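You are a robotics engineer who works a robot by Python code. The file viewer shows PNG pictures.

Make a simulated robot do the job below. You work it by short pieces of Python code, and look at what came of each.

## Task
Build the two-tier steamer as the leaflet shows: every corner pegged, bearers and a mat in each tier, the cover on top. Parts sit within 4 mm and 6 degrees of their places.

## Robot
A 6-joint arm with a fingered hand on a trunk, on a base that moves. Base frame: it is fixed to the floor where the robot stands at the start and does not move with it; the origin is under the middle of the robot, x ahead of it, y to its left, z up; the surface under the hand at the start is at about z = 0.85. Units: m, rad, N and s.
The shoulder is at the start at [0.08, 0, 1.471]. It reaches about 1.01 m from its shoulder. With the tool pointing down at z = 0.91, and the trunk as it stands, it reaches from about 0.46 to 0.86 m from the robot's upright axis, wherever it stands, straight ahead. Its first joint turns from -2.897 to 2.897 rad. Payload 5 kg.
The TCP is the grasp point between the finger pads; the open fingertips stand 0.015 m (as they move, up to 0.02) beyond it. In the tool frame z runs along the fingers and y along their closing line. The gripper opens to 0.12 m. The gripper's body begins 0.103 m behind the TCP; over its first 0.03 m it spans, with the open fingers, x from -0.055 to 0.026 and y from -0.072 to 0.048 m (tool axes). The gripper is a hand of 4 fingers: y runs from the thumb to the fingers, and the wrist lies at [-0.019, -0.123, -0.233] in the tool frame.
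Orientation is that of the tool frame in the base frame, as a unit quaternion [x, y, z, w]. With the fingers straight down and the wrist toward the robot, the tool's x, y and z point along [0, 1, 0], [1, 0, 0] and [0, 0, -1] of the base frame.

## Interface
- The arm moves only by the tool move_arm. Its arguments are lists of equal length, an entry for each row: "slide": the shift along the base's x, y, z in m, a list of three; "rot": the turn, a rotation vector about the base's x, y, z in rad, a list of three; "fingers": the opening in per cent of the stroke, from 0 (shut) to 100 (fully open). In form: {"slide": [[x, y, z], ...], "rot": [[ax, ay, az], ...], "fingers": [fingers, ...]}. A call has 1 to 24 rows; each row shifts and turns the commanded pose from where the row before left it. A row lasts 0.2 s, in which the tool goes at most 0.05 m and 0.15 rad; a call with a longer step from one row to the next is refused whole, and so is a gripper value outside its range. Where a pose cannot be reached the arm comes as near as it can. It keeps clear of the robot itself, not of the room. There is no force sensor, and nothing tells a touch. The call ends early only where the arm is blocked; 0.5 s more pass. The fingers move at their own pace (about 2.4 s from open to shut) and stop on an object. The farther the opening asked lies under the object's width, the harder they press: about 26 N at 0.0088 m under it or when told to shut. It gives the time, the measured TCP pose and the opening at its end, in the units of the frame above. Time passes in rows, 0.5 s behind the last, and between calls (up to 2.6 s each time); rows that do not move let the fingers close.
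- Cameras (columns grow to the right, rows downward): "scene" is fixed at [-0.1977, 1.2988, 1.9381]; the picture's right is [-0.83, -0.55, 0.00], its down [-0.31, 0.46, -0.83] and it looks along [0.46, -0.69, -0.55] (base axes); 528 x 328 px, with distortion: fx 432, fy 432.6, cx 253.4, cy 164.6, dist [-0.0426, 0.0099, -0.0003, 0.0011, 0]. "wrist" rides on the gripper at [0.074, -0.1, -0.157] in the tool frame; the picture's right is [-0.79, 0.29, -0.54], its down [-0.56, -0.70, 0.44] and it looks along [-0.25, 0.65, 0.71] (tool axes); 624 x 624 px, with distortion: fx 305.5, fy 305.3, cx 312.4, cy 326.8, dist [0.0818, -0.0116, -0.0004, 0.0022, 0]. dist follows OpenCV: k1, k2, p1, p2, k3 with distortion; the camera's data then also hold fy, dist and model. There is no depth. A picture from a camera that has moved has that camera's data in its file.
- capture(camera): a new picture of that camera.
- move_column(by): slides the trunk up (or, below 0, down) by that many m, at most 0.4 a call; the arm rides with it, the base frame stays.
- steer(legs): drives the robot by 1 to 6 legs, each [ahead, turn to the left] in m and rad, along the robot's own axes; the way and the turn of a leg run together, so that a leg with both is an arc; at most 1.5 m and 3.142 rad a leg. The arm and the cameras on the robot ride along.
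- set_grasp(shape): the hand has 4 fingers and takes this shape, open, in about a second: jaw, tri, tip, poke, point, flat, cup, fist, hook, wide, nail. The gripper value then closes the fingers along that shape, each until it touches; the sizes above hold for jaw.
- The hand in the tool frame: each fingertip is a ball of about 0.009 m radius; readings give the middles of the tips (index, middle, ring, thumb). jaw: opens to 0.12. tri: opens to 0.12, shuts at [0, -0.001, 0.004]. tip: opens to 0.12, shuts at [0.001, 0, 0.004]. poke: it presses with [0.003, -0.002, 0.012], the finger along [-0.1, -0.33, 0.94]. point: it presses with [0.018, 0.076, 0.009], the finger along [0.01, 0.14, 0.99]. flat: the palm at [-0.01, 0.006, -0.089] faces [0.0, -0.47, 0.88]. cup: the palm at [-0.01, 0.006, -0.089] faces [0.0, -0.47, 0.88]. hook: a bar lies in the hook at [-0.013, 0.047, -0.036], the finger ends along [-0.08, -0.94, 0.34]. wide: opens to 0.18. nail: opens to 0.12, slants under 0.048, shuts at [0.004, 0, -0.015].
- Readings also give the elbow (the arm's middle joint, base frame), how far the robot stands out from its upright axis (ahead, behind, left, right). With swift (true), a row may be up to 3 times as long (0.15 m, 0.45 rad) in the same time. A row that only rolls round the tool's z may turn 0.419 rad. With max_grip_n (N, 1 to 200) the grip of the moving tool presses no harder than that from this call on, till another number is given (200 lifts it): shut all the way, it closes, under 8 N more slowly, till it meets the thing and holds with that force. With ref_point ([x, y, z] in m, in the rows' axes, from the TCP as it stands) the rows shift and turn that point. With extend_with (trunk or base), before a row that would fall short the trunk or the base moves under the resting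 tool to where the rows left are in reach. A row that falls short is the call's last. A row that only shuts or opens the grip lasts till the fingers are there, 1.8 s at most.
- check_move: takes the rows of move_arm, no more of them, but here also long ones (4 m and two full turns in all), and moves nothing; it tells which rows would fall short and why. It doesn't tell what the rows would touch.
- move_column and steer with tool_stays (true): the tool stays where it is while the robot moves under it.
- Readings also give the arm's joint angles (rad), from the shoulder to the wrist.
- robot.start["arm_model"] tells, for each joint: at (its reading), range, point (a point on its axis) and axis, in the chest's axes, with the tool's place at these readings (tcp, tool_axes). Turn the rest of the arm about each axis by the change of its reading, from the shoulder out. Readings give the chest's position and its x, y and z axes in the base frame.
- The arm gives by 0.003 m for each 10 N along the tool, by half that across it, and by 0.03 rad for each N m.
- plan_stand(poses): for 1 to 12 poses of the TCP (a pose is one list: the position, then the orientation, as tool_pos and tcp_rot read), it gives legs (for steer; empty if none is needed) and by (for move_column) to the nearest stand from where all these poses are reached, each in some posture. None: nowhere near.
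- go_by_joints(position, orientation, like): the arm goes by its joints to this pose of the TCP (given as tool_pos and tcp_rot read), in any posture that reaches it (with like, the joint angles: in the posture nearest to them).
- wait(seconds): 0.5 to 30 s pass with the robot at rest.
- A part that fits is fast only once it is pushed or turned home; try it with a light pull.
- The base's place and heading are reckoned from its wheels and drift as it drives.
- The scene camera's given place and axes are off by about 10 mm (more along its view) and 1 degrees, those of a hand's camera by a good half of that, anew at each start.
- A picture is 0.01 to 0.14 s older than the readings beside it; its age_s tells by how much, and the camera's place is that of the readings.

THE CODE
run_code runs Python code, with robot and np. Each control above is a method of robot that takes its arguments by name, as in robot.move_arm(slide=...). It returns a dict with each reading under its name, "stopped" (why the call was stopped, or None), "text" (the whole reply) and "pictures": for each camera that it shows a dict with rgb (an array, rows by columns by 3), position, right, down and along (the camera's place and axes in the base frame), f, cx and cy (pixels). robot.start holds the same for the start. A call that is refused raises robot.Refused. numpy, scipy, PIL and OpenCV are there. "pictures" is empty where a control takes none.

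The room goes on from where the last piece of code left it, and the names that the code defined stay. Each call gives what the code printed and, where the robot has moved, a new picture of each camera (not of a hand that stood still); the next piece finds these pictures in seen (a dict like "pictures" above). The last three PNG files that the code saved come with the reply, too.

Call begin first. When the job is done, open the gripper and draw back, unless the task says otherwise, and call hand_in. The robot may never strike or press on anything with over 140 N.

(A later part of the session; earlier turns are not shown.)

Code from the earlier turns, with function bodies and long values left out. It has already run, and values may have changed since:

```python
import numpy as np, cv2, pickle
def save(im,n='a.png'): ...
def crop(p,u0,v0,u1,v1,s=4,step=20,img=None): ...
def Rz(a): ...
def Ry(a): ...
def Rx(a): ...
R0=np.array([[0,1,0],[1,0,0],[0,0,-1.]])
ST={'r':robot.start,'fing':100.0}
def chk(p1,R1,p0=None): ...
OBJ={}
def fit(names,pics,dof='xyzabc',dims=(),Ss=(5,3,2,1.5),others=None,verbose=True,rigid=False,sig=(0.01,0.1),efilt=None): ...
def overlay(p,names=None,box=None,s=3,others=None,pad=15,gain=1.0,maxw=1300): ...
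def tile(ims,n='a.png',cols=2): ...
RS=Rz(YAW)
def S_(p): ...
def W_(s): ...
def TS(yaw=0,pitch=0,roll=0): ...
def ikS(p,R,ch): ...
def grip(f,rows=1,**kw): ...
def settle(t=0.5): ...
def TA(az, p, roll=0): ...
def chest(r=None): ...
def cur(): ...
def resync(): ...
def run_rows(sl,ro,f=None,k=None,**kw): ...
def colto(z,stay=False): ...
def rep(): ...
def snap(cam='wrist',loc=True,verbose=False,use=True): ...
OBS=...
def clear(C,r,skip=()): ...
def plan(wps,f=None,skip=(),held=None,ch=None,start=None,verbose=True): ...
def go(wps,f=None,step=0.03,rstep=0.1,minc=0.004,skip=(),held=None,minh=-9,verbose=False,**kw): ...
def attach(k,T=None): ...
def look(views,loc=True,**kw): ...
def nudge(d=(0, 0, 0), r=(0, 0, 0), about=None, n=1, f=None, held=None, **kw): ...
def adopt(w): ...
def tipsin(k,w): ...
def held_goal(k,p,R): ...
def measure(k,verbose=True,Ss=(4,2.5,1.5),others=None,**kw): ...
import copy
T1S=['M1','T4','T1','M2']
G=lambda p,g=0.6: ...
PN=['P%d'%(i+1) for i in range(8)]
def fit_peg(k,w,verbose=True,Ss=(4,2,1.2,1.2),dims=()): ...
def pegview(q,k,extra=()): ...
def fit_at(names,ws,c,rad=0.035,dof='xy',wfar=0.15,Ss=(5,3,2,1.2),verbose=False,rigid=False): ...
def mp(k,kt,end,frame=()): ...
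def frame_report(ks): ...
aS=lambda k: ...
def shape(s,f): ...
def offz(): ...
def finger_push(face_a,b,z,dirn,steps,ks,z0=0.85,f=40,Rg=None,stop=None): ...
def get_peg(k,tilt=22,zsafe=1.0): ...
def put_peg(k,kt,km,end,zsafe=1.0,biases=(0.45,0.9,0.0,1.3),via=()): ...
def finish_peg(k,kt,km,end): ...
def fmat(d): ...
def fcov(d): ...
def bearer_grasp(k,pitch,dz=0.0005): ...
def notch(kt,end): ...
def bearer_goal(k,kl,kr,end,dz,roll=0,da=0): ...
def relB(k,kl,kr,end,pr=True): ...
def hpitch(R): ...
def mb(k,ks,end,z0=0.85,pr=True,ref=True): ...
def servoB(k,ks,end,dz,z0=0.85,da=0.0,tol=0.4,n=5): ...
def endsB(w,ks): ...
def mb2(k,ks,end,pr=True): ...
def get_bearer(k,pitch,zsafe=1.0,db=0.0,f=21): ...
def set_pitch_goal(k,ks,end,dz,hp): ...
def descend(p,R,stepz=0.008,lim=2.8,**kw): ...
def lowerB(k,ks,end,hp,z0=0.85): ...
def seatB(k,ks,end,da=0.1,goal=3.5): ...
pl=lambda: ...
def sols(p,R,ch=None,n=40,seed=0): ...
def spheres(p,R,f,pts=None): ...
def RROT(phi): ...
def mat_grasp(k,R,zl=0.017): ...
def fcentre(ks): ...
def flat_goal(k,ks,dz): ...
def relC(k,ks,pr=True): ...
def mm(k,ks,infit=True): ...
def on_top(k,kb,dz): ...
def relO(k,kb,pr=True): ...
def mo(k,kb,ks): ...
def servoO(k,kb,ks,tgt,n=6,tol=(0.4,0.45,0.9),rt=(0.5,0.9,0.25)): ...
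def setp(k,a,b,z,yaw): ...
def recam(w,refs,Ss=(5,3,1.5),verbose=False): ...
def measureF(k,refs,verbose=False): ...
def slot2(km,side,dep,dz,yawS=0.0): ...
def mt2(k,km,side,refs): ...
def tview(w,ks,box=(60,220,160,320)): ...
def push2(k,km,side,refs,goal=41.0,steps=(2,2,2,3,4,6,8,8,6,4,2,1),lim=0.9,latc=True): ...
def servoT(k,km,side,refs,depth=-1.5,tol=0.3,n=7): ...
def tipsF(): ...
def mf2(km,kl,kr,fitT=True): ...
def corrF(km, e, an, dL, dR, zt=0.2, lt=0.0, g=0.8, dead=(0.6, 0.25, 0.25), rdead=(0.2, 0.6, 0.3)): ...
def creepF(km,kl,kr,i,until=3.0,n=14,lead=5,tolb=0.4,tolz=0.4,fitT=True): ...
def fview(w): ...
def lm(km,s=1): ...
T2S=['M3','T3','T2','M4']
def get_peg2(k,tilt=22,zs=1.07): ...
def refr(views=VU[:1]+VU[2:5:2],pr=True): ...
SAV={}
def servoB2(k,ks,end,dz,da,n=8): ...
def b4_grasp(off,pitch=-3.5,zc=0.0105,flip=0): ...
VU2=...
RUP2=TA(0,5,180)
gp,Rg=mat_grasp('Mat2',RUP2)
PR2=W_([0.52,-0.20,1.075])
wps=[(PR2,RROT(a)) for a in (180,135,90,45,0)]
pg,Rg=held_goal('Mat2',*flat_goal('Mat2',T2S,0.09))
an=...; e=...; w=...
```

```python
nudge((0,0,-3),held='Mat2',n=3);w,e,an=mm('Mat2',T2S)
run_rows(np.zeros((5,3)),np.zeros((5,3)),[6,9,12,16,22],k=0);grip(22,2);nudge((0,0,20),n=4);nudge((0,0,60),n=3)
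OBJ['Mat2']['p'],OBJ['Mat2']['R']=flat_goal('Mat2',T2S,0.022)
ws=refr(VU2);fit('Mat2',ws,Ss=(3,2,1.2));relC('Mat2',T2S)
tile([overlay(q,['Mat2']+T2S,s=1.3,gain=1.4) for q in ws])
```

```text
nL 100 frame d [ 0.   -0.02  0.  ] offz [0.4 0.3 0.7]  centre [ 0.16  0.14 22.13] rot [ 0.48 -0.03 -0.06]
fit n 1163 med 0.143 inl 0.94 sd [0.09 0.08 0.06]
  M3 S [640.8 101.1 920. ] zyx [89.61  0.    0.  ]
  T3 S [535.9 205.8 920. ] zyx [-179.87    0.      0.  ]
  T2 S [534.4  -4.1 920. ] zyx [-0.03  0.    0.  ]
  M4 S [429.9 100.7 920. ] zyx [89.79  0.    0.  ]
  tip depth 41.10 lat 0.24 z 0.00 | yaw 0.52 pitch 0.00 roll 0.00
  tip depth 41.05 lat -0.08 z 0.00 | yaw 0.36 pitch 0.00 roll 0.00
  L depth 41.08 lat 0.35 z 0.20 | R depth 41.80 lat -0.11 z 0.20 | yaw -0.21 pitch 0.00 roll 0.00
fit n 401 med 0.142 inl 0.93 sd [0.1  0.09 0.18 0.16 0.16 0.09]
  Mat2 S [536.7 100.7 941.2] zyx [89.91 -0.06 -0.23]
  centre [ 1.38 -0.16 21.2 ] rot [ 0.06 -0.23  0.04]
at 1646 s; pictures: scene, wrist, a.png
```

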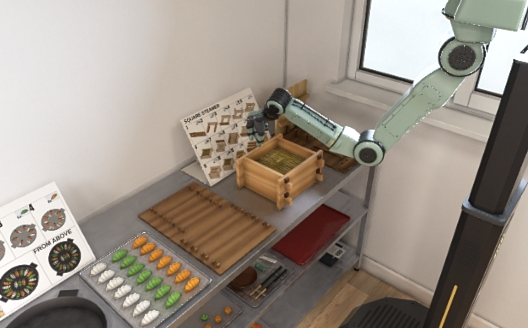

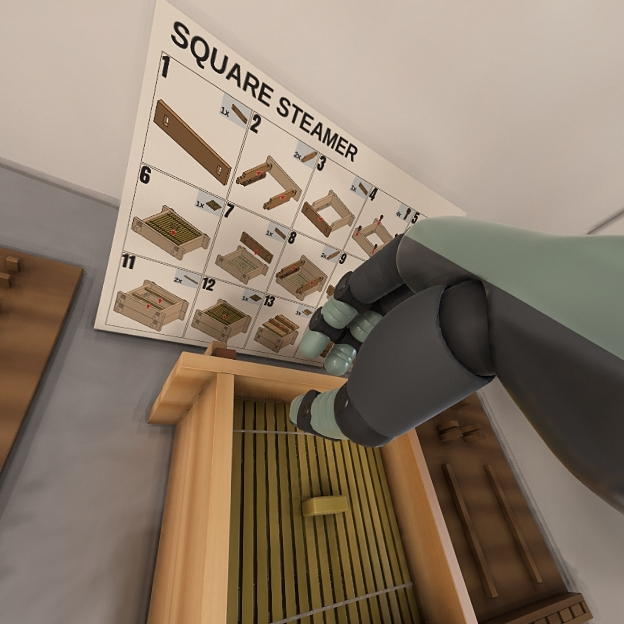

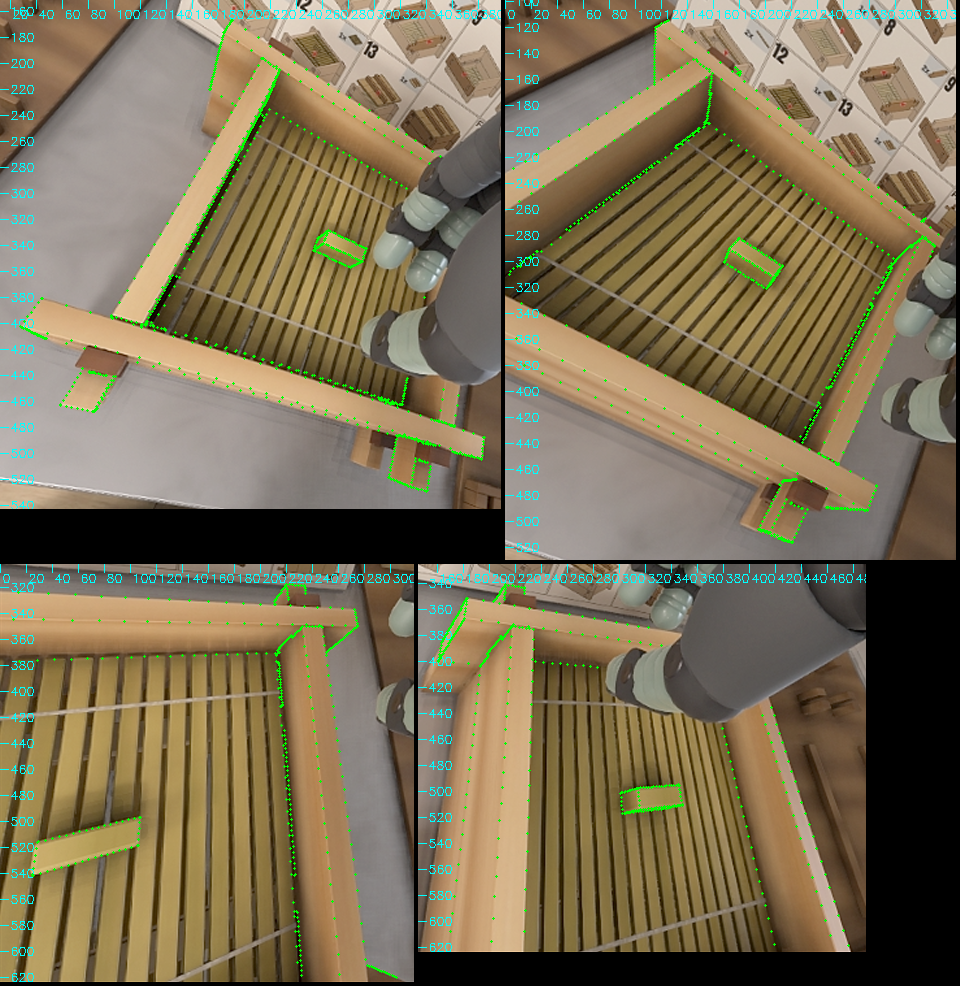

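```python
go([(W_([0.45,0.10,1.08]),TS(0)),(W_([0.31,0.10,1.06]),TS(0))],verbose=True)
shape('point',100);settle();print(ST['r']['fingertips'],ST['r']['grip_width'])
ws=look([([0.30,0.12,1.0],TS(0,0)),([0.31,0.02,0.97],TS(0,-5))]);print([q['nL'] for q in ws])
for k in ('M2','T1','T4'):fit([k],ws,dof='xyc',Ss=(2.5,1.2),sig=(0.002,0.003))
fit(['M4'],ws,dof='xyc',Ss=(2.5,1.2),sig=(0.002,0.003))
for k in ('P1','P2'):
    g=OBJ[k]['p'].copy();fit(k,ws,dof='xyz',Ss=(4,2.5,1.5),sig=(0.003,0.02))
tile([overlay(q,T1S+T2S+['P1','P2'],s=1.5,gain=1.3) for q in ws])
```

```text
plan [ 450.  100. 1080.] marg 0.38 dq 0.08 clear 71 ('T3', 9)
  plan [ 310.  100. 1060.] marg 0.09 dq 0.05 clear 71 ('M4', 6)
[[0.0182, 0.0749, -0.0005], [-0.0124, -0.0081, -0.0681], [-0.0333, -0.0114, -0.0737], [0.0216, 0.0364, -0.0323]] 0.1151
  off by [  8.9 -18.8  57.8] [-0.02  0.07 -0.16]
  off by [ 0.  79.9 85.5] [ 0.    5.18 -0.23]
[122, 124]
fit n 129 med 0.07 inl 0.99 sd [0.17 0.15 0.14]
  M2 S [430.3  99.9 850. ] zyx [89.84  0.    0.  ]
fit n 19 med 0.097 inl 0.89 sd [2.15 0.74 0.24]
  T1 S [540.4  -5.9 850. ] zyx [-0.02  0.    0.  ]
fit n 93 med 0.082 inl 0.96 sd [0.31 0.56 0.23]
  T4 S [535.8 204.7 850. ] zyx [179.81   0.     0.  ]
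fit n 146 med 0.11 inl 0.96 sd [0.36 0.14 0.24]
  M4 S [430.2 100.5 920. ] zyx [89.89  0.    0.  ]
fit n 45 med 0.071 inl 1.0 sd [2.9  0.34 4.07]
  P1 S [418.6 205.  916.3] zyx [89.69  0.    0.  ]
no edges
at 1653 s; pictures: scene, wrist, a.png
```

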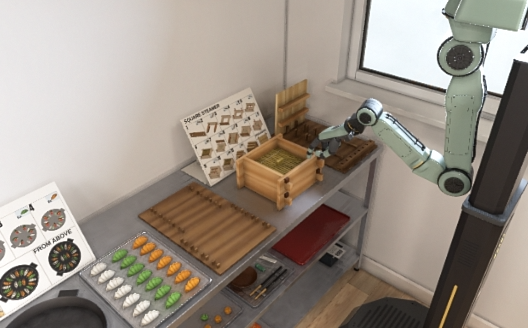

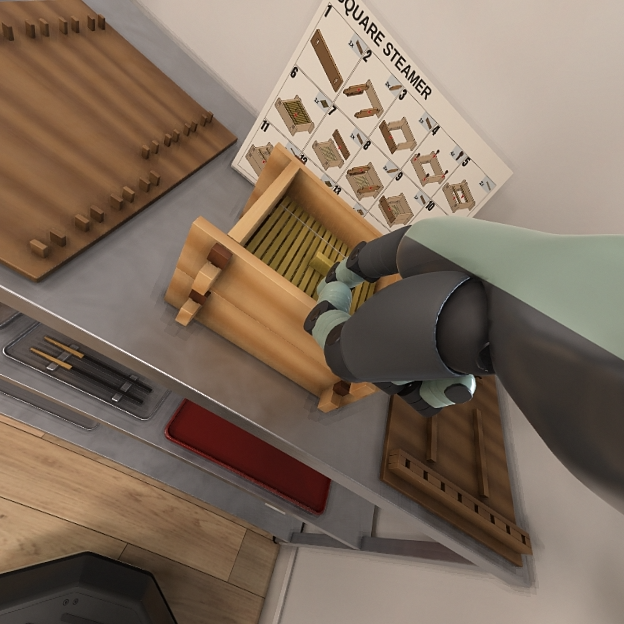

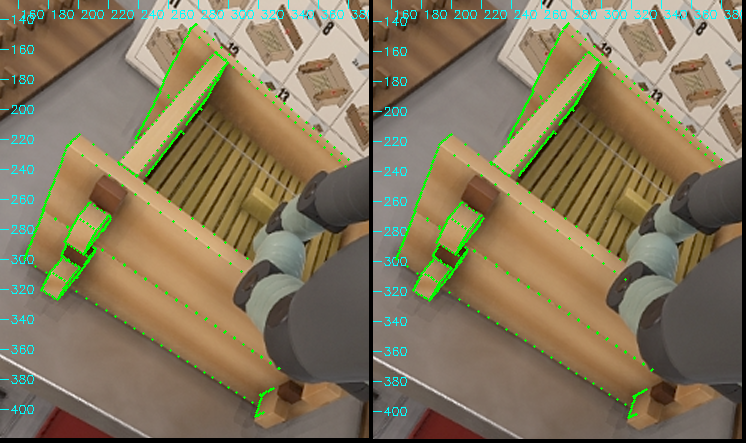

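```python
settle();resync();rep();print(ST['r']['text'][:300]);setp('T1',535.5,-5.2,850,-0.02)
TIP=np.array([0.0182,0.0749,-0.0005])
def tip_pose(tipS,R): return W_(tipS)-R@TIP,R
for pit in (-5,-12,-20):
    p,R=tip_pose([0.408,0.10,0.885],TS(0,pit));print(pit,S_(p).round(3),chk(p,R)[:260])
for yaw in (-90,-70,-55):
    R=RS@Rx(-8)@Rz(yaw)@R0;p,R=tip_pose([0.536,0.226,0.885],R);print(yaw,S_(p).round(3),ikS(S_(p),R,chest())[1],chk(p,R)[:200])
```

```text
t 1653.9 S [ 309.8   99.9 1055.7] rv [ 0.    0.12 -0.22] w 0.1151 q [-0.244 -0.281  2.466 -0.154 -1.557  0.211] cz 1.5274 stop None
clock: 1653.9
tool_pos: [0.3232, 0.0564, 1.0551]
tcp_rot: [0.753, 0.658, -0.001, -0.001]
grip_width: 0.1151
shape: point
fingertips: [[0.0182, 0.0749, -0.0005], [-0.0124, -0.0081, -0.0681], [-0.0333, -0.0114, -0.0737], [0.0216, 0.0364, -0.0323]]
joint angles: [-0.244, -0.281, 0.0, 2.466, -0.154, -1.
-5 [0.333 0.082 0.878] would fall short: row 1, 2 (row 1: the arm would meet the robot's body; short by 0.09 m and 0.035 rad; the last pose is in reach with the trunk moved by -0.2 m; with extend_with the robot looks for a place from which the rows are in reach)
fingertips at the la
-12 [0.335 0.082 0.869] would fall short: row 1, 2 (row 1: the arm would meet the robot's body; short by 0.095 m and 0.105 rad; no clear posture reaches the last pose from here; it does with the base -0.1 m ahead and 0.0 to the left; it does with the tool turned by [0.07, 0.524, 0.0]
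-20 [0.338 0.082 0.859] would fall short: row 1, 2 (row 1: the arm would meet the robot's body; short by 0.1 m and 0.175 rad; no clear posture reaches the last pose from here; it does with the base -0.1 m ahead and 0.0 to the left; it does with the tool turned by [0.07, 0.524, 0.0] r
-90 [0.518 0.3   0.874] -9 would fall short: row 6 (row 6: the arm is stretched; short by 0.038 m and 0.192 rad; the last pose is in reach with the trunk moved by -0.15 m; with extend_with the robot looks for a place from which
-70 [0.493 0.289 0.876] -9 would fall short: row 5 (row 5: the arm is stretched; short by 0.003 m and 0.017 rad; the last pose is in reach with the trunk moved by -0.15 m; with extend_with the robot looks for a place from which
-55 [0.478 0.276 0.877] 0.4258546033698887 every row is in reach
fingertips at the last pose, as now bent (base frame): [[0.563, 0.152, 0.885], [0.498, 0.22, 0.945], [0.479, 0.215, 0.952], [0.55, 0.192, 0.912]]
at 1654 s; pictures: scene, wrist
```

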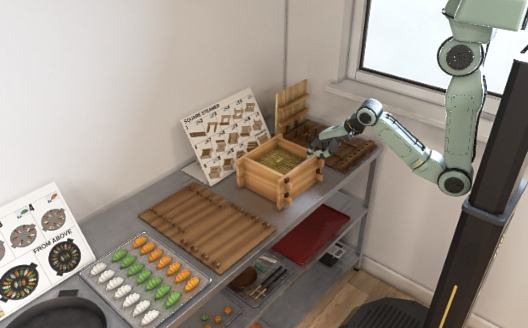

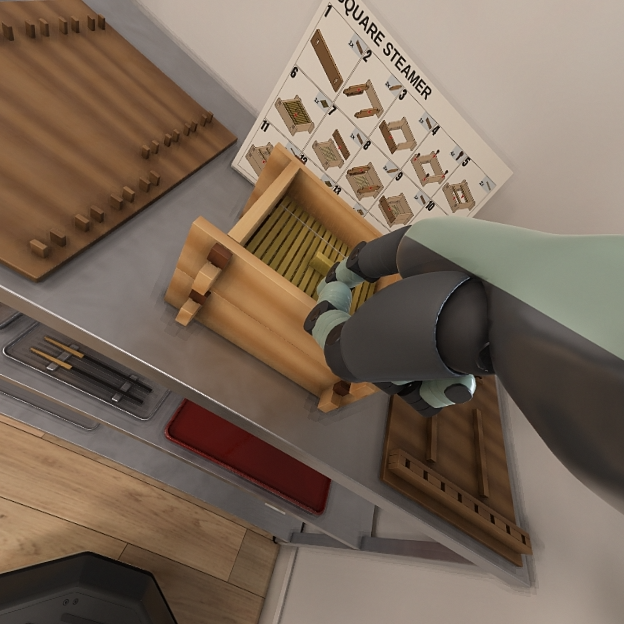

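```python
_sph1=spheres
PT=np.array([[0.018,0.075,-0.0005,0.009],[0.016,0.070,-0.03,0.011],[0.013,0.062,-0.06,0.013],[0.01,0.045,-0.095,0.016],[0.0216,0.0364,-0.032,0.011],[0.015,0.0,-0.045,0.018],[0.005,-0.035,-0.07,0.026],[-0.012,0.03,-0.035,0.022],[-0.038,0.03,-0.04,0.022],[-0.038,0.03,-0.08,0.022],[-0.012,-0.002,-0.05,0.02],[0,-0.04,-0.08,0.024],[0,-0.04,-0.08,0.024]])
def spheres(p,R,f,pts=None):
    C,r=_sph1(p,R,f,pts)
    if ST['r']['shape']=='point':
        C=C[:-2].copy();r=r[:-2].copy();C[:13]=p+PT[:,:3]@R.T;r[:13]=PT[:,3]
    return C,r
RF_=RS@Ry(-6)@Rz(-45)@R0;RL_=RS@Rx(-8)@Rz(-80)@R0
for nm,t,R in (('front',[0.4233-0.009,0.10,0.878],RF_),('left',[0.536,0.2119+0.009,0.878],RL_)):
    p,R=tip_pose(t,R);C,r=spheres(p,R,100);print(nm,S_(p).round(3),clear(C[1:],r[1:]),[(cz,round(float(ikS(S_(p),R,(np.r_[chest()[0][:2],cz],chest()[1]))[1]),2)) for cz in (1.52,1.46,1.42,1.38)])
p,R=tip_pose([0.405,0.10,0.878],RF_);print(chk(p,R)[:250])
```

```text
front [0.349 0.14  0.871] (np.float64(0.006213064509669141), 'M2', 0) [(1.52, 0.55), (1.46, 0.41), (1.42, 0.32), (1.38, 0.23)]
left [0.505 0.291 0.868] (np.float64(0.006799605133567435), 'T4', 0) [(1.52, -9.0), (1.46, 0.31), (1.42, 0.14), (1.38, 0.03)]
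would fall short: row 1, 2, 3 (row 1: the arm would meet the robot's body; short by 0.064 m and 0.279 rad; another posture of the arm reaches the last pose; with extend_with the robot looks for a place from which the rows are in reach)
fingertips at
at 1654 s; pictures: scene, wrist
```

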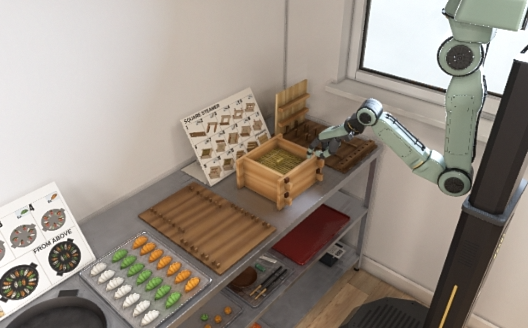

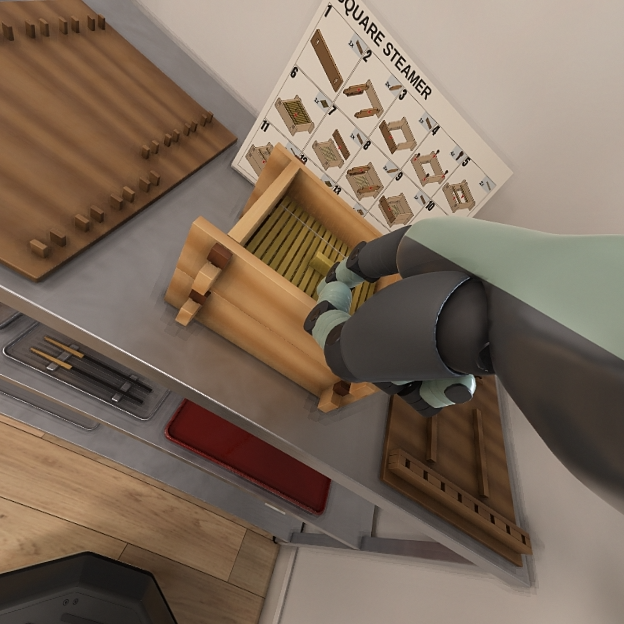

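```python
def goc(wps,**kw):
    for p,R in wps:
        R=cur()[1] if R is None else R
        t=chk(p,R)
        if not t.startswith('every'): raise RuntimeError(t[:300])
        go([(p,R)],**kw)
goc([(W_([0.40,0.20,1.06]),TS(-10)),(W_([0.48,0.33,1.03]),TS(-30)),(W_([0.49,0.33,0.97]),TS(-45))],verbose=True,minc=0.012)
colto(1.47,stay=True)
p,R=tip_pose([0.536,0.2119+0.009+0.018,0.915],RL_);goc([(p,R)],verbose=True,minc=0.012)
p,R=tip_pose([0.536,0.2119+0.009+0.008,0.882],RL_);goc([(p,R)],verbose=True,minc=0.006,step=0.01)
settle();rep();w=snap();print(w['nL'],offz());save(overlay(w,['T4','T3','M1','M3','M2','M4'],s=2,gain=1.3))
```

```text
plan [ 400.  200. 1060.] marg 0.14 dq 0.06 clear 60 ('M4', 0)
  plan [ 480.  330. 1030.] marg 0.30 dq 0.09 clear 58 ('T3', 0)
  plan [490. 330. 970.] marg 0.31 dq 0.09 clear 44 ('M4', 8)
  plan [505. 309. 905.] marg 0.16 dq 0.23 clear 18 ('T3', 0)
Traceback (most recent call last):
  File "code189", line 10, in <module>
    p,R=tip_pose([0.536,0.2119+0.009+0.008,0.882],RL_);goc([(p,R)],verbose=True,minc=0.006,step=0.01)
                                                       ~~~^^^^^^^^^^^^^^^^^^^^^^^^^^^^^^^^^^^^^^^^^^^
  File "code189", line 5, in goc
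    if not t.startswith('every'): raise RuntimeError(t[:300])
                                  ^^^^^^^^^^^^^^^^^^^^^^^^^^^
RuntimeError: would fall short: row 1 (row 1: the arm is stretched; short by 0.01 m and 0.0 rad; the last pose is in reach with the trunk moved by -0.05 m; with extend_with the robot looks for a place from which the rows are in reach)
fingertips at the last pose, as now bent (base frame): [[0.564, 0.153, 0.881],
at 1662 s; pictures: scene, wrist
```

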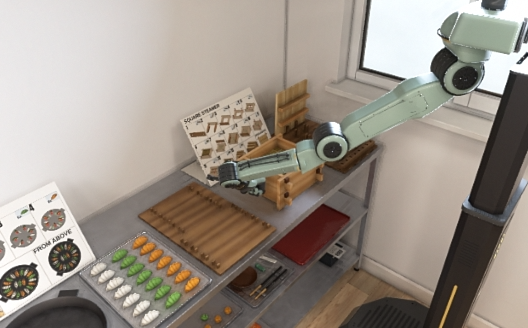

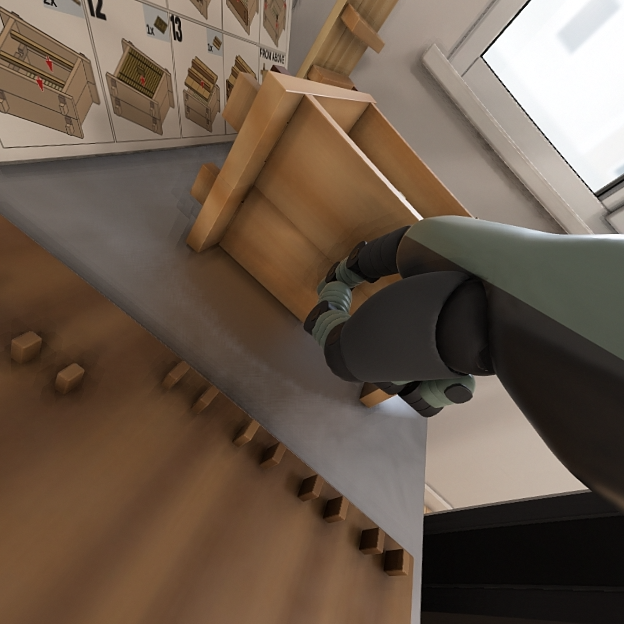

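```python
colto(1.445);settle();rep()
def snapP():
    settle();w=snap();m=w['mask'].copy();cv2.fillPoly(m,[np.array([[295,330],[312,272],[352,236],[420,215],[480,420],[410,425],[330,385]],np.int32)],1);w['mask']=m;return w
def tipS(w): return S_(w['T']+w['TR']@TIP)*1e3
STK=T1S+T2S
def fitstack(w,ks,dof='xy'):
    b={k:OBJ[k]['p'].copy() for k in STK};fit(ks,[w],dof=dof,rigid=True,Ss=(4,2,1.2),verbose=False,sig=(0.003,0.003));return S_(OBJ[ks[0]]['p']-b[ks[0]])*1e3
w=snapP();adopt(w);print(w['nL'],tipS(w))
SV0={k:copy.deepcopy(OBJ[k]) for k in STK}
print('lower',fitstack(w,['T4','M1','M2']),'upper',fitstack(w,['T3','M3','M4']))
base={k:S_(OBJ[k]['p'])*1e3 for k in STK}
gap=tipS(w)[1]-9-(base['T4'][1]+7);print('gap',gap)
nudge((0,-(gap-3),0),n=5);w=snapP();print(tipS(w))
for i in range(9):
    nudge((0,-1,0),n=2);w=snapP();fitstack(w,['T4','M1','M2']);fitstack(w,['T3','M3','M4'])
    dl=S_(OBJ['T4']['p'])*1e3-base['T4'];du=S_(OBJ['T3']['p'])*1e3-base['T3'];print(w['nL'],'tip',tipS(w).round(1),'lower',dl.round(2),'upper',du.round(2),offz().round(1))
    if min(dl[1],du[1])<-1.6:break
save(overlay(w,['T4','T3','M1','M3','M2','M4'],s=2,gain=1.3))
```

```text
t 1663.2 S [505.1 307.7 877.1] rv [ -6.73  -5.28 -79.97] w 0.1151 q [-0.707  0.876  0.447 -0.648 -1.768  2.122] cz 1.4429 stop None
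27 [536.2187 238.6015 887.0826]
lower [1.2311 0.2482 0.    ] upper [ 0.5133 -1.4765  0.    ]
gap 17.659488015739498
[536.0495 224.0508 886.898 ]
18 tip [536.  222.8 886.7] lower [0.11 0.05 0.  ] upper [-0.16  0.83  0.  ] [-0.8 -1.  -0.4]
18 tip [536.  221.6 886.5] lower [0.1  0.11 0.  ] upper [-0.3   1.07  0.  ] [-0.9 -1.4 -1. ]
18 tip [535.7 221.4 886.9] lower [-0.11  0.09  0.  ] upper [-0.28  0.53  0.  ] [-1.5  0.4 -0.3]
18 tip [536.  220.4 887.1] lower [ 0.09 -0.32  0.  ] upper [ 1.05 -2.07  0.  ] [-1.2 -0.3 -0.2]
at 1670 s; pictures: scene, wrist, a.png
```

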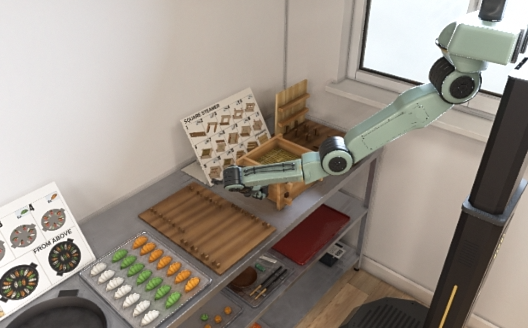

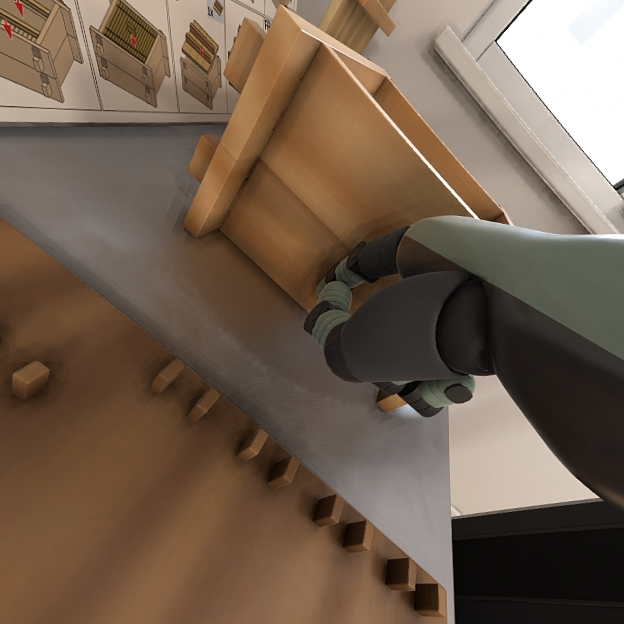

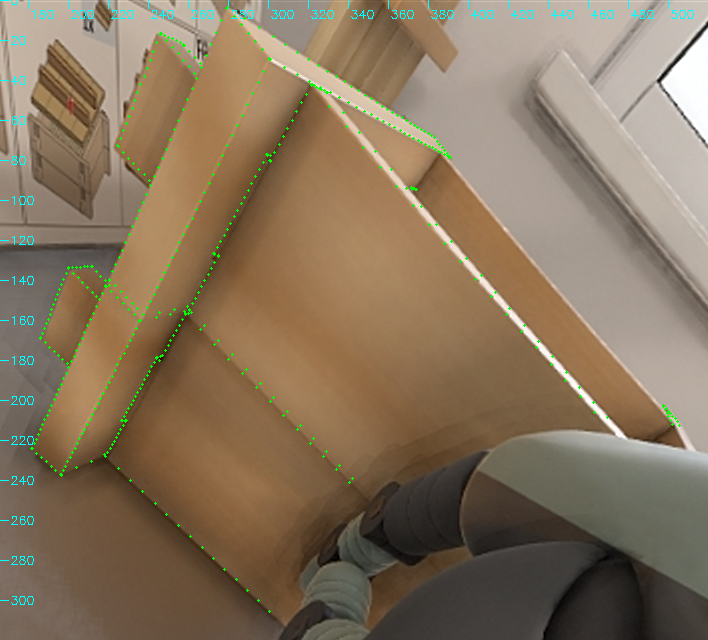

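```python
for i in range(7):
    nudge((0,-0.8,0),n=2);w=snapP();fitstack(w,['T4','M1','M2'])
    dl=S_(OBJ['T4']['p'])*1e3-base['T4'];print(w['nL'],'tip',tipS(w).round(1),'lower',dl.round(2),offz().round(1))
    if dl[1]<-1.4 or tipS(w)[1]<216.5:break
nudge((0,8,0),n=3);w=snapP();fitstack(w,['T4','M1','M2']);dl=S_(OBJ['T4']['p'])*1e3-base['T4'];print(dl)
nudge((0,8,25),n=3)
for k in STK: OBJ[k]['p']=SV0[k]['p']+W_([dl[0]*1e-3,dl[1]*1e-3,0])
go([(W_([0.49,0.33,0.96]),TS(-45))],verbose=True,minc=0.012);colto(1.53,stay=True)
goc([(W_([0.46,0.31,1.04]),TS(-35)),(W_([0.37,0.22,1.04]),TS(-35))],verbose=True,minc=0.012)
w=snapP();print(w['nL']);wv=[w]
goc([(W_([0.35,0.16,1.02]),TS(-40,-3))],verbose=True,minc=0.012);wv.append(snapP())
fit(T1S,wv,dof='xyc',rigid=True,Ss=(3,2,1.2));fit(T2S,wv,dof='xyc',rigid=True,Ss=(3,2,1.2))
tile([overlay(q,STK,s=1.6,gain=1.3) for q in wv])
```

```text
19 tip [536.  220.4 886.9] lower [ 0.03 -2.39  0.  ] [-1.1  1.1 -0. ]
[ 0.0641 -2.2962  0.    ]
  plan [490. 330. 960.] marg 0.10 dq 0.15 clear 21 ('T3', 0)
  plan [ 460.  310. 1040.] marg 0.22 dq 0.09 clear 42 ('M4', 8)
  plan [ 370.  220. 1040.] marg 0.14 dq 0.07 clear 43 ('T3', 0)
141
  plan [ 350.  160. 1020.] marg 0.15 dq 0.04 clear 27 ('M4', 0)
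fit n 376 med 0.144 inl 0.96 sd [0.14 0.11 0.04]
  M1 S [641.   97.8 850. ] zyx [89.98  0.    0.  ]
  T4 S [535.7 202.6 850. ] zyx [179.83   0.     0.  ]
  T1 S [535.5  -7.2 850. ] zyx [0.01 0.   0.  ]
  M2 S [430.2  97.8 850. ] zyx [89.87  0.    0.  ]
fit n 695 med 0.178 inl 0.91 sd [0.17 0.11 0.04]
  M3 S [641.   98.9 920. ] zyx [89.55  0.    0.  ]
  T3 S [536.2 203.7 920. ] zyx [-179.93    0.      0.  ]
  T2 S [534.5  -6.2 920. ] zyx [-0.09  0.    0.  ]
  M4 S [430.4  98.5 920. ] zyx [89.83  0.    0.  ]
at 1682 s; pictures: scene, wrist, a.png
```

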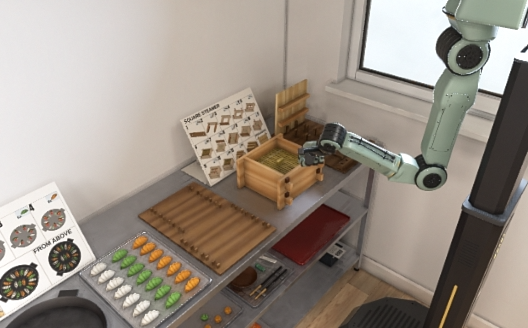

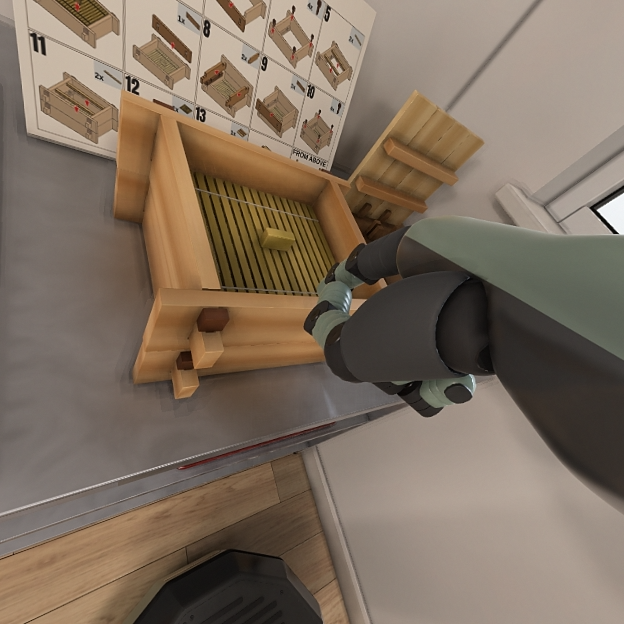

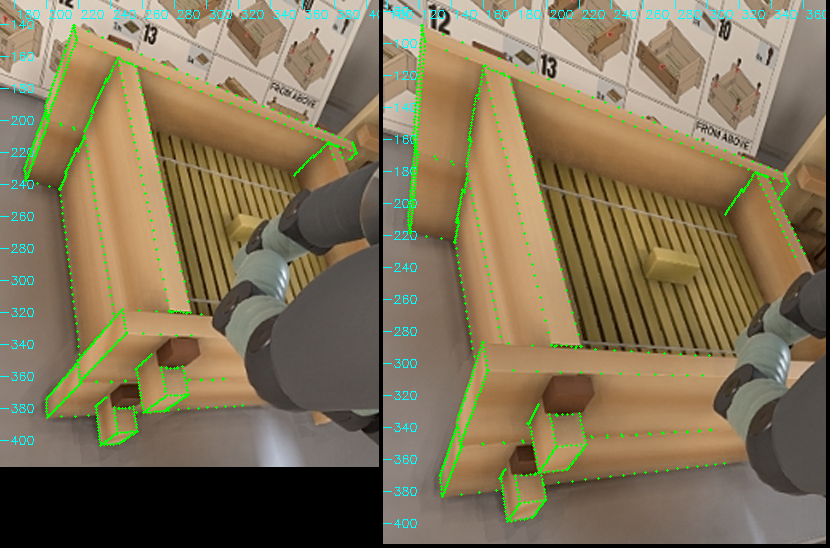

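```python
def shiftmodels(d):
    for k in ['B1','B2','B3','B4','Mat1','Mat2']+PN: OBJ[k]['p']=OBJ[k]['p']+W_([d[0]*1e-3,d[1]*1e-3,0])
print(PN);shiftmodels((0,-2.1))
face=S_(OBJ['M2']['p'])[0]-0.007
p,R=tip_pose([face-0.009-0.018,0.098,0.99],RF_);p2,_=tip_pose([face-0.009-0.015,0.098,0.90],RF_);p3,_=tip_pose([face-0.009-0.008,0.098,0.884],RF_)
goc([(p,R),(p2,R),(p3,R)],verbose=True,minc=0.006,step=0.015)
w=snapP();adopt(w);print(w['nL'],tipS(w));SV0={k:copy.deepcopy(OBJ[k]) for k in STK}
print('lower',fitstack(w,['M2','T4']),'upper',fitstack(w,['M4','T3']))
base={k:S_(OBJ[k]['p'])*1e3 for k in STK};gap=face*1e3-9-tipS(w)[0];print('gap',gap)
nudge((gap-2.5,0,0),n=4);w=snapP();print(tipS(w))
for i in range(10):
    nudge((0.8,0,0),n=2);w=snapP();fitstack(w,['M2','T4']);fitstack(w,['M4','T3'])
    dl=S_(OBJ['M2']['p'])*1e3-base['M2'];du=S_(OBJ['M4']['p'])*1e3-base['M4'];print(w['nL'],'tip',tipS(w).round(1),'lower',dl.round(2),'upper',du.round(2),offz().round(1))
    if dl[0]>1.7 or tipS(w)[0]>face*1e3-9+4.5:break
nudge((-8,0,0),n=3);save(overlay(w,STK,s=2,gain=1.3))
```

```text
['P1', 'P2', 'P3', 'P4', 'P5', 'P6', 'P7', 'P8']
  plan [331. 138. 983.] marg 0.25 dq 0.06 clear 15 ('M4', 0)
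  plan [334. 138. 893.] marg 0.34 dq 0.05 clear 15 ('M2', 0)
  plan [341. 138. 877.] marg 0.55 dq 0.05 clear 8 ('M2', 0)
0 [406.8567  97.4548 883.425 ]
lower [ 0.551  -0.9922  0.    ] upper [ 0.5991 -0.499   0.    ]
gap 7.332546254217391
[410.8533  97.831  883.5422]
0 tip [410.9  97.8 883.5] lower [-0.66  0.69  0.  ] upper [-0.69  0.73  0.  ] [-1.6  0.4  0. ]
0 tip [413.   97.3 883.3] lower [-0.11  0.23  0.  ] upper [-0.21  0.27  0.  ] [ 0.3 -0.6 -0. ]
0 tip [412.9  97.1 883.2] lower [-0.3  0.2  0. ] upper [-0.42  0.23  0.  ] [-0.8 -0.8 -0.2]
0 tip [414.1  98.1 883.7] lower [-0.05  1.25  0.  ] upper [0.19 1.02 0.  ] [-0.6  0.5  0.3]
0 tip [415.3  96.4 884.1] lower [ 0.07 -0.56  0.  ] upper [ 0.15 -0.37  0.  ] [-0.5 -0.8  1.1]
0 tip [415.1  96.5 883.9] lower [ 0.06 -0.5   0.  ] upper [ 0.22 -0.36  0.  ] [-1.6 -0.8  1. ]
0 tip [415.3  96.8 883.3] lower [ 1.5  -0.71  0.  ] upper [ 1.3  -0.88  0.  ] [-1.8  0.2 -0. ]
0 tip [417.   97.  884.7] lower [ 2.62 -0.15  0.  ] upper [ 1.63 -0.21  0.  ] [-0.7  0.   0.7]
at 1698 s; pictures: scene, wrist, a.png
```

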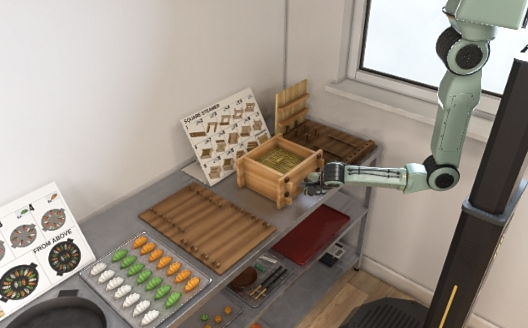

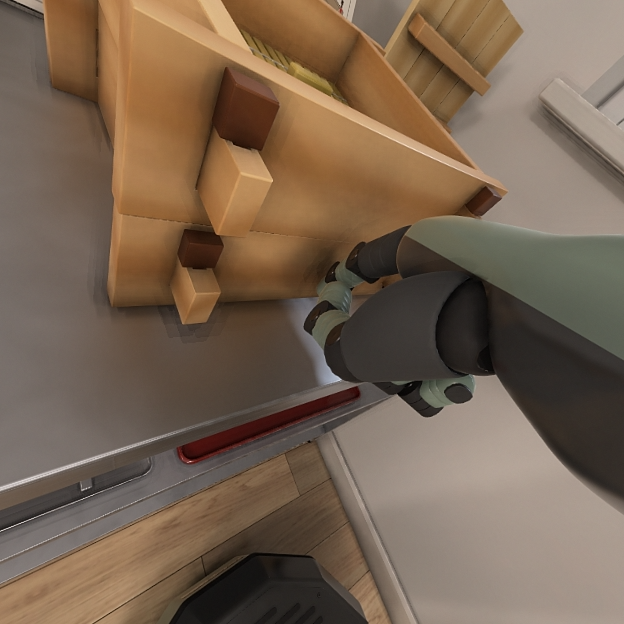

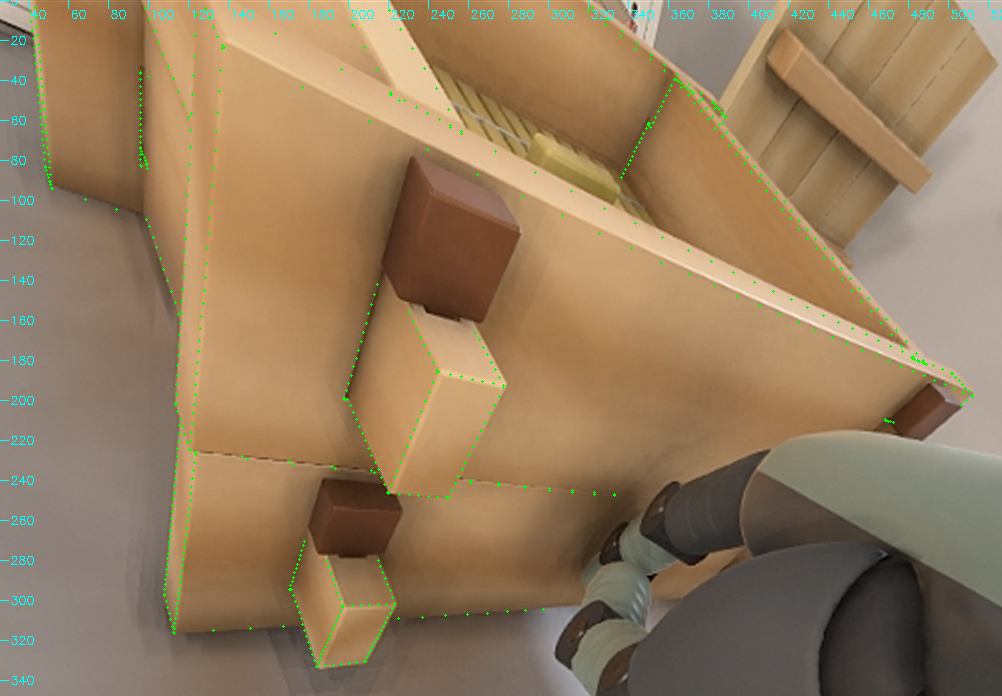

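```python
w=snapP();tile([crop(w,190,110,290,190,s=6,img=G(w)),crop(w,165,230,235,300,s=7,img=G(w))],'b.png')
for k in STK: OBJ[k]['p']=SV0[k]['p']+W_([0.002,0,0])
p,R=cur();goc([(p+W_([-0.008,0,0.02]),R),(p+W_([-0.010,0,0.11]),R),(W_([0.37,0.16,1.05]),TS(-35)),(W_([0.45,0.14,1.08]),TS(-15))],minc=0.008,step=0.02,verbose=True)
shape('tri',22)
for k in T2S:SAV[k]=(OBJ[k]['p'].copy(),OBJ[k]['R'].copy())
VX=[([0.44,0.12,1.07],TS(-15,5)),([0.44,-0.06,1.06],TS(0,0)),([0.56,-0.10,1.05],TS(-35,0)),([0.64,0.0,1.07],TS(-45)),([0.60,0.20,1.06],TS(-30,-5)),([0.46,0.26,1.03],TS(-30,0))]
ws=refr(VX);fit(T1S,ws,dof='xyc',rigid=True,Ss=(3,2,1.2));shiftmodels((2,0));fit('Mat2',ws,Ss=(3,2,1.2));relC('Mat2',T2S)
print('lower centre',S_(fcentre(T1S)[0])*1e3,'upper',S_(fcentre(T2S)[0])*1e3)
tile([overlay(q,STK,s=1.0,gain=1.3) for q in ws],cols=3)
```

```text
plan [337. 137. 896.] marg 0.51 dq 0.04 clear 10 ('M2', 0)
  plan [335. 137. 986.] marg 0.30 dq 0.05 clear 15 ('M2', 0)
  plan [ 370.  160. 1050.] marg 0.17 dq 0.09 clear 15 ('M4', 0)
  plan [ 450.  140. 1080.] marg 0.21 dq 0.10 clear 62 ('M4', 0)
fit n 1602 med 0.169 inl 0.92 sd [0.08 0.09 0.04]
  M3 S [643.   99.1 920. ] zyx [90.04  0.    0.  ]
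  T3 S [537.3 203.4 920. ] zyx [-179.82    0.      0.  ]
  T2 S [537.4  -6.1 920. ] zyx [0.32 0.   0.  ]
  M4 S [432.7  97.8 920. ] zyx [90.01  0.    0.  ]
  tip depth 41.11 lat -0.31 z 0.00 | yaw 0.14 pitch 0.00 roll 0.00
  tip depth 41.02 lat 0.55 z 0.00 | yaw 0.28 pitch 0.00 roll 0.00
  L depth 42.08 lat -0.12 z 0.20 | R depth 42.06 lat -0.31 z 0.20 | yaw 0.01 pitch 0.00 roll 0.00
fit n 688 med 0.227 inl 0.88 sd [0.08 0.09 0.02]
  M1 S [643.9  97.6 850. ] zyx [90.17  0.    0.  ]
  T4 S [538.3 202.  850. ] zyx [-179.97    0.      0.  ]
  T1 S [538.8  -7.9 850. ] zyx [0.2 0.  0. ]
  M2 S [433.1  96.8 850. ] zyx [90.06  0.    0.  ]
fit n 410 med 0.141 inl 0.93 sd [0.12 0.08 0.14 0.13 0.16 0.09]
  Mat2 S [538.6  98.3 941.3] zyx [90.22 -0.24 -0.25]
  centre [ 0.74 -0.32 21.3 ] rot [ 0.24 -0.25  0.08]
lower centre [538.5254  97.0912 850.    ] upper [537.8516  98.619  920.    ]
at 1720 s; pictures: scene, wrist, b.png, a.png
```

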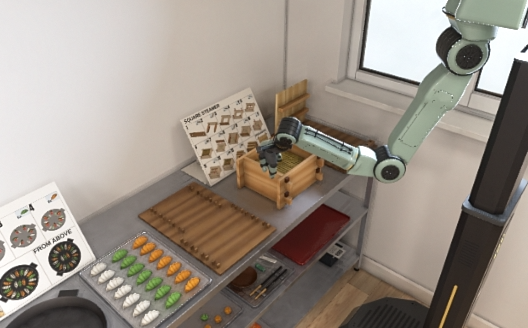

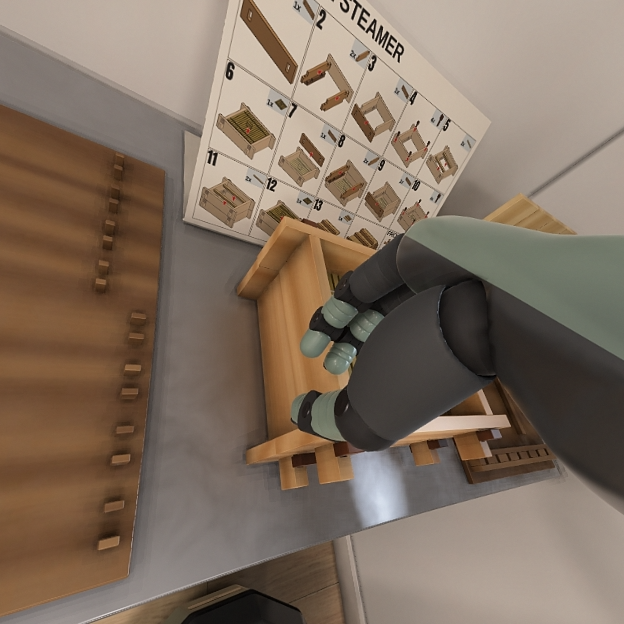

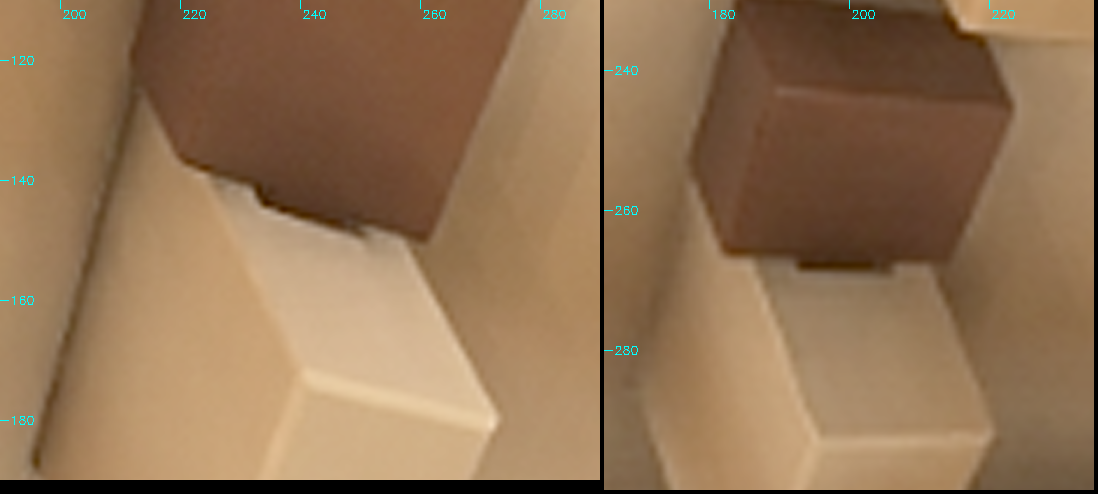

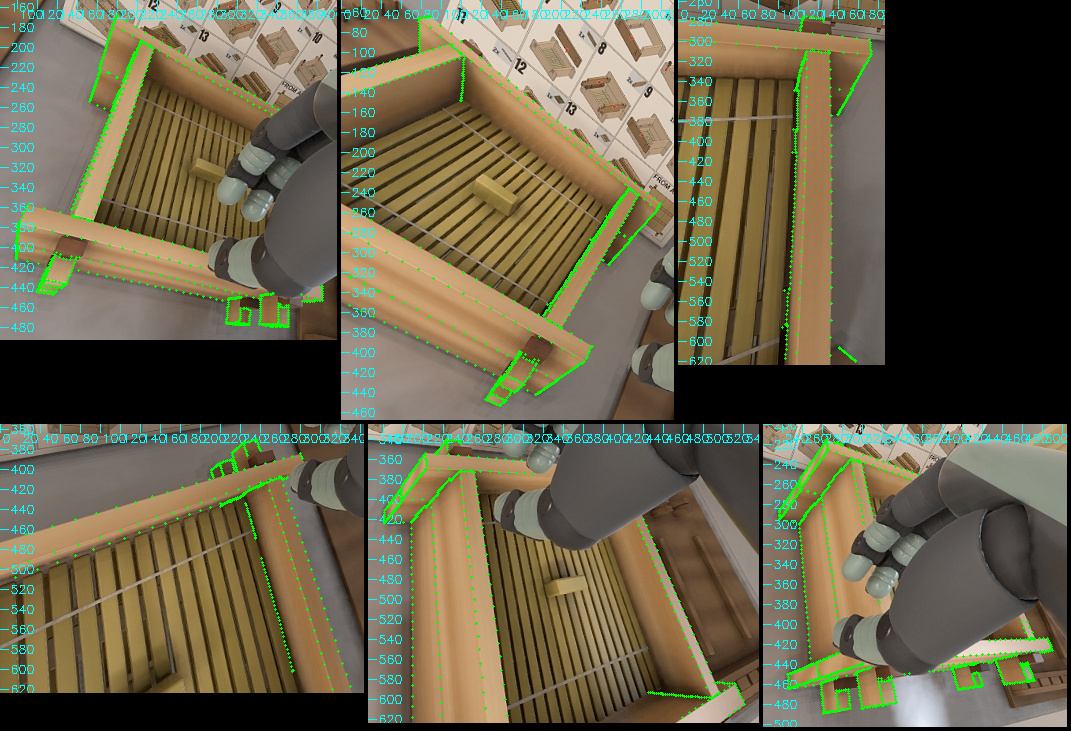

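```python
OBS['pinR2']=[0.690,0.717,-0.3235,-0.308,0.86,0.895];OBS['pinL2']=[0.690,0.717,-0.255,-0.2395,0.86,0.895]
goc([(W_([0.48,0.20,1.08]),TS(-10)),(W_([0.52,-0.05,1.09]),TS(0)),(W_([0.52,-0.19,1.09]),TS(0))],minc=0.015)
PR2=W_([0.52,-0.19,1.09])
go([(PR2,RROT(a)) for a in (45,90,135,180)],minc=0.015);RUP3=TA(0,2,180)
go([(W_([0.62,-0.2815,1.0]),RUP3)],minc=0.015,verbose=True);colto(1.45,stay=True);grip(92);grip(92,2);settle()
go([(W_([0.68,-0.2815,0.99]),RUP3)],minc=0.006,verbose=True);settle();w=snap();adopt(w);print(w['nL'],w['tips'],w['gw'])
fit('Cov',[w],Ss=(3,2,1.2),sig=(0.002,0.02))
def cov_grasp(R,zl=0.0255):
    o=OBJ['Cov'];return o['p']+o['R']@[0,0,zl]-R@[0,0,0.004],R
gp,Rg=cov_grasp(RUP3);plan([(gp+W_([-0.03,0,0.003]),Rg),(gp,Rg)],skip=['Cov'])
save(overlay(w,['Cov'],s=2,gain=1.3))
```

```text
plan [ 620. -282. 1000.] marg 0.44 dq 0.09 clear 42 ('sill', 17)
  plan [ 680. -282.  990.] marg 0.51 dq 0.06 clear 12 ('pinL1', 7)
109 [[0.011, 0.0632, 0.0048], [-0.0114, 0.0642, 0.0048], [-0.033, -0.0083, -0.0652], [0.0007, -0.065, 0.0037]] 0.1091
fit n 175 med 0.163 inl 0.98 sd [0.2  0.1  0.08 0.07 0.16 0.19]
  Cov S [ 778.7 -282.   976.3] zyx [-90.66  -0.04  91.53]
  plan [ 719. -282.  979.] marg 0.52 dq 0.07 clear 0 ('pinL2', 7)
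  plan [ 749. -282.  976.] marg 0.55 dq 0.09 clear -1 ('pinL2', 7)
at 1740 s; pictures: scene, wrist, a.png
```

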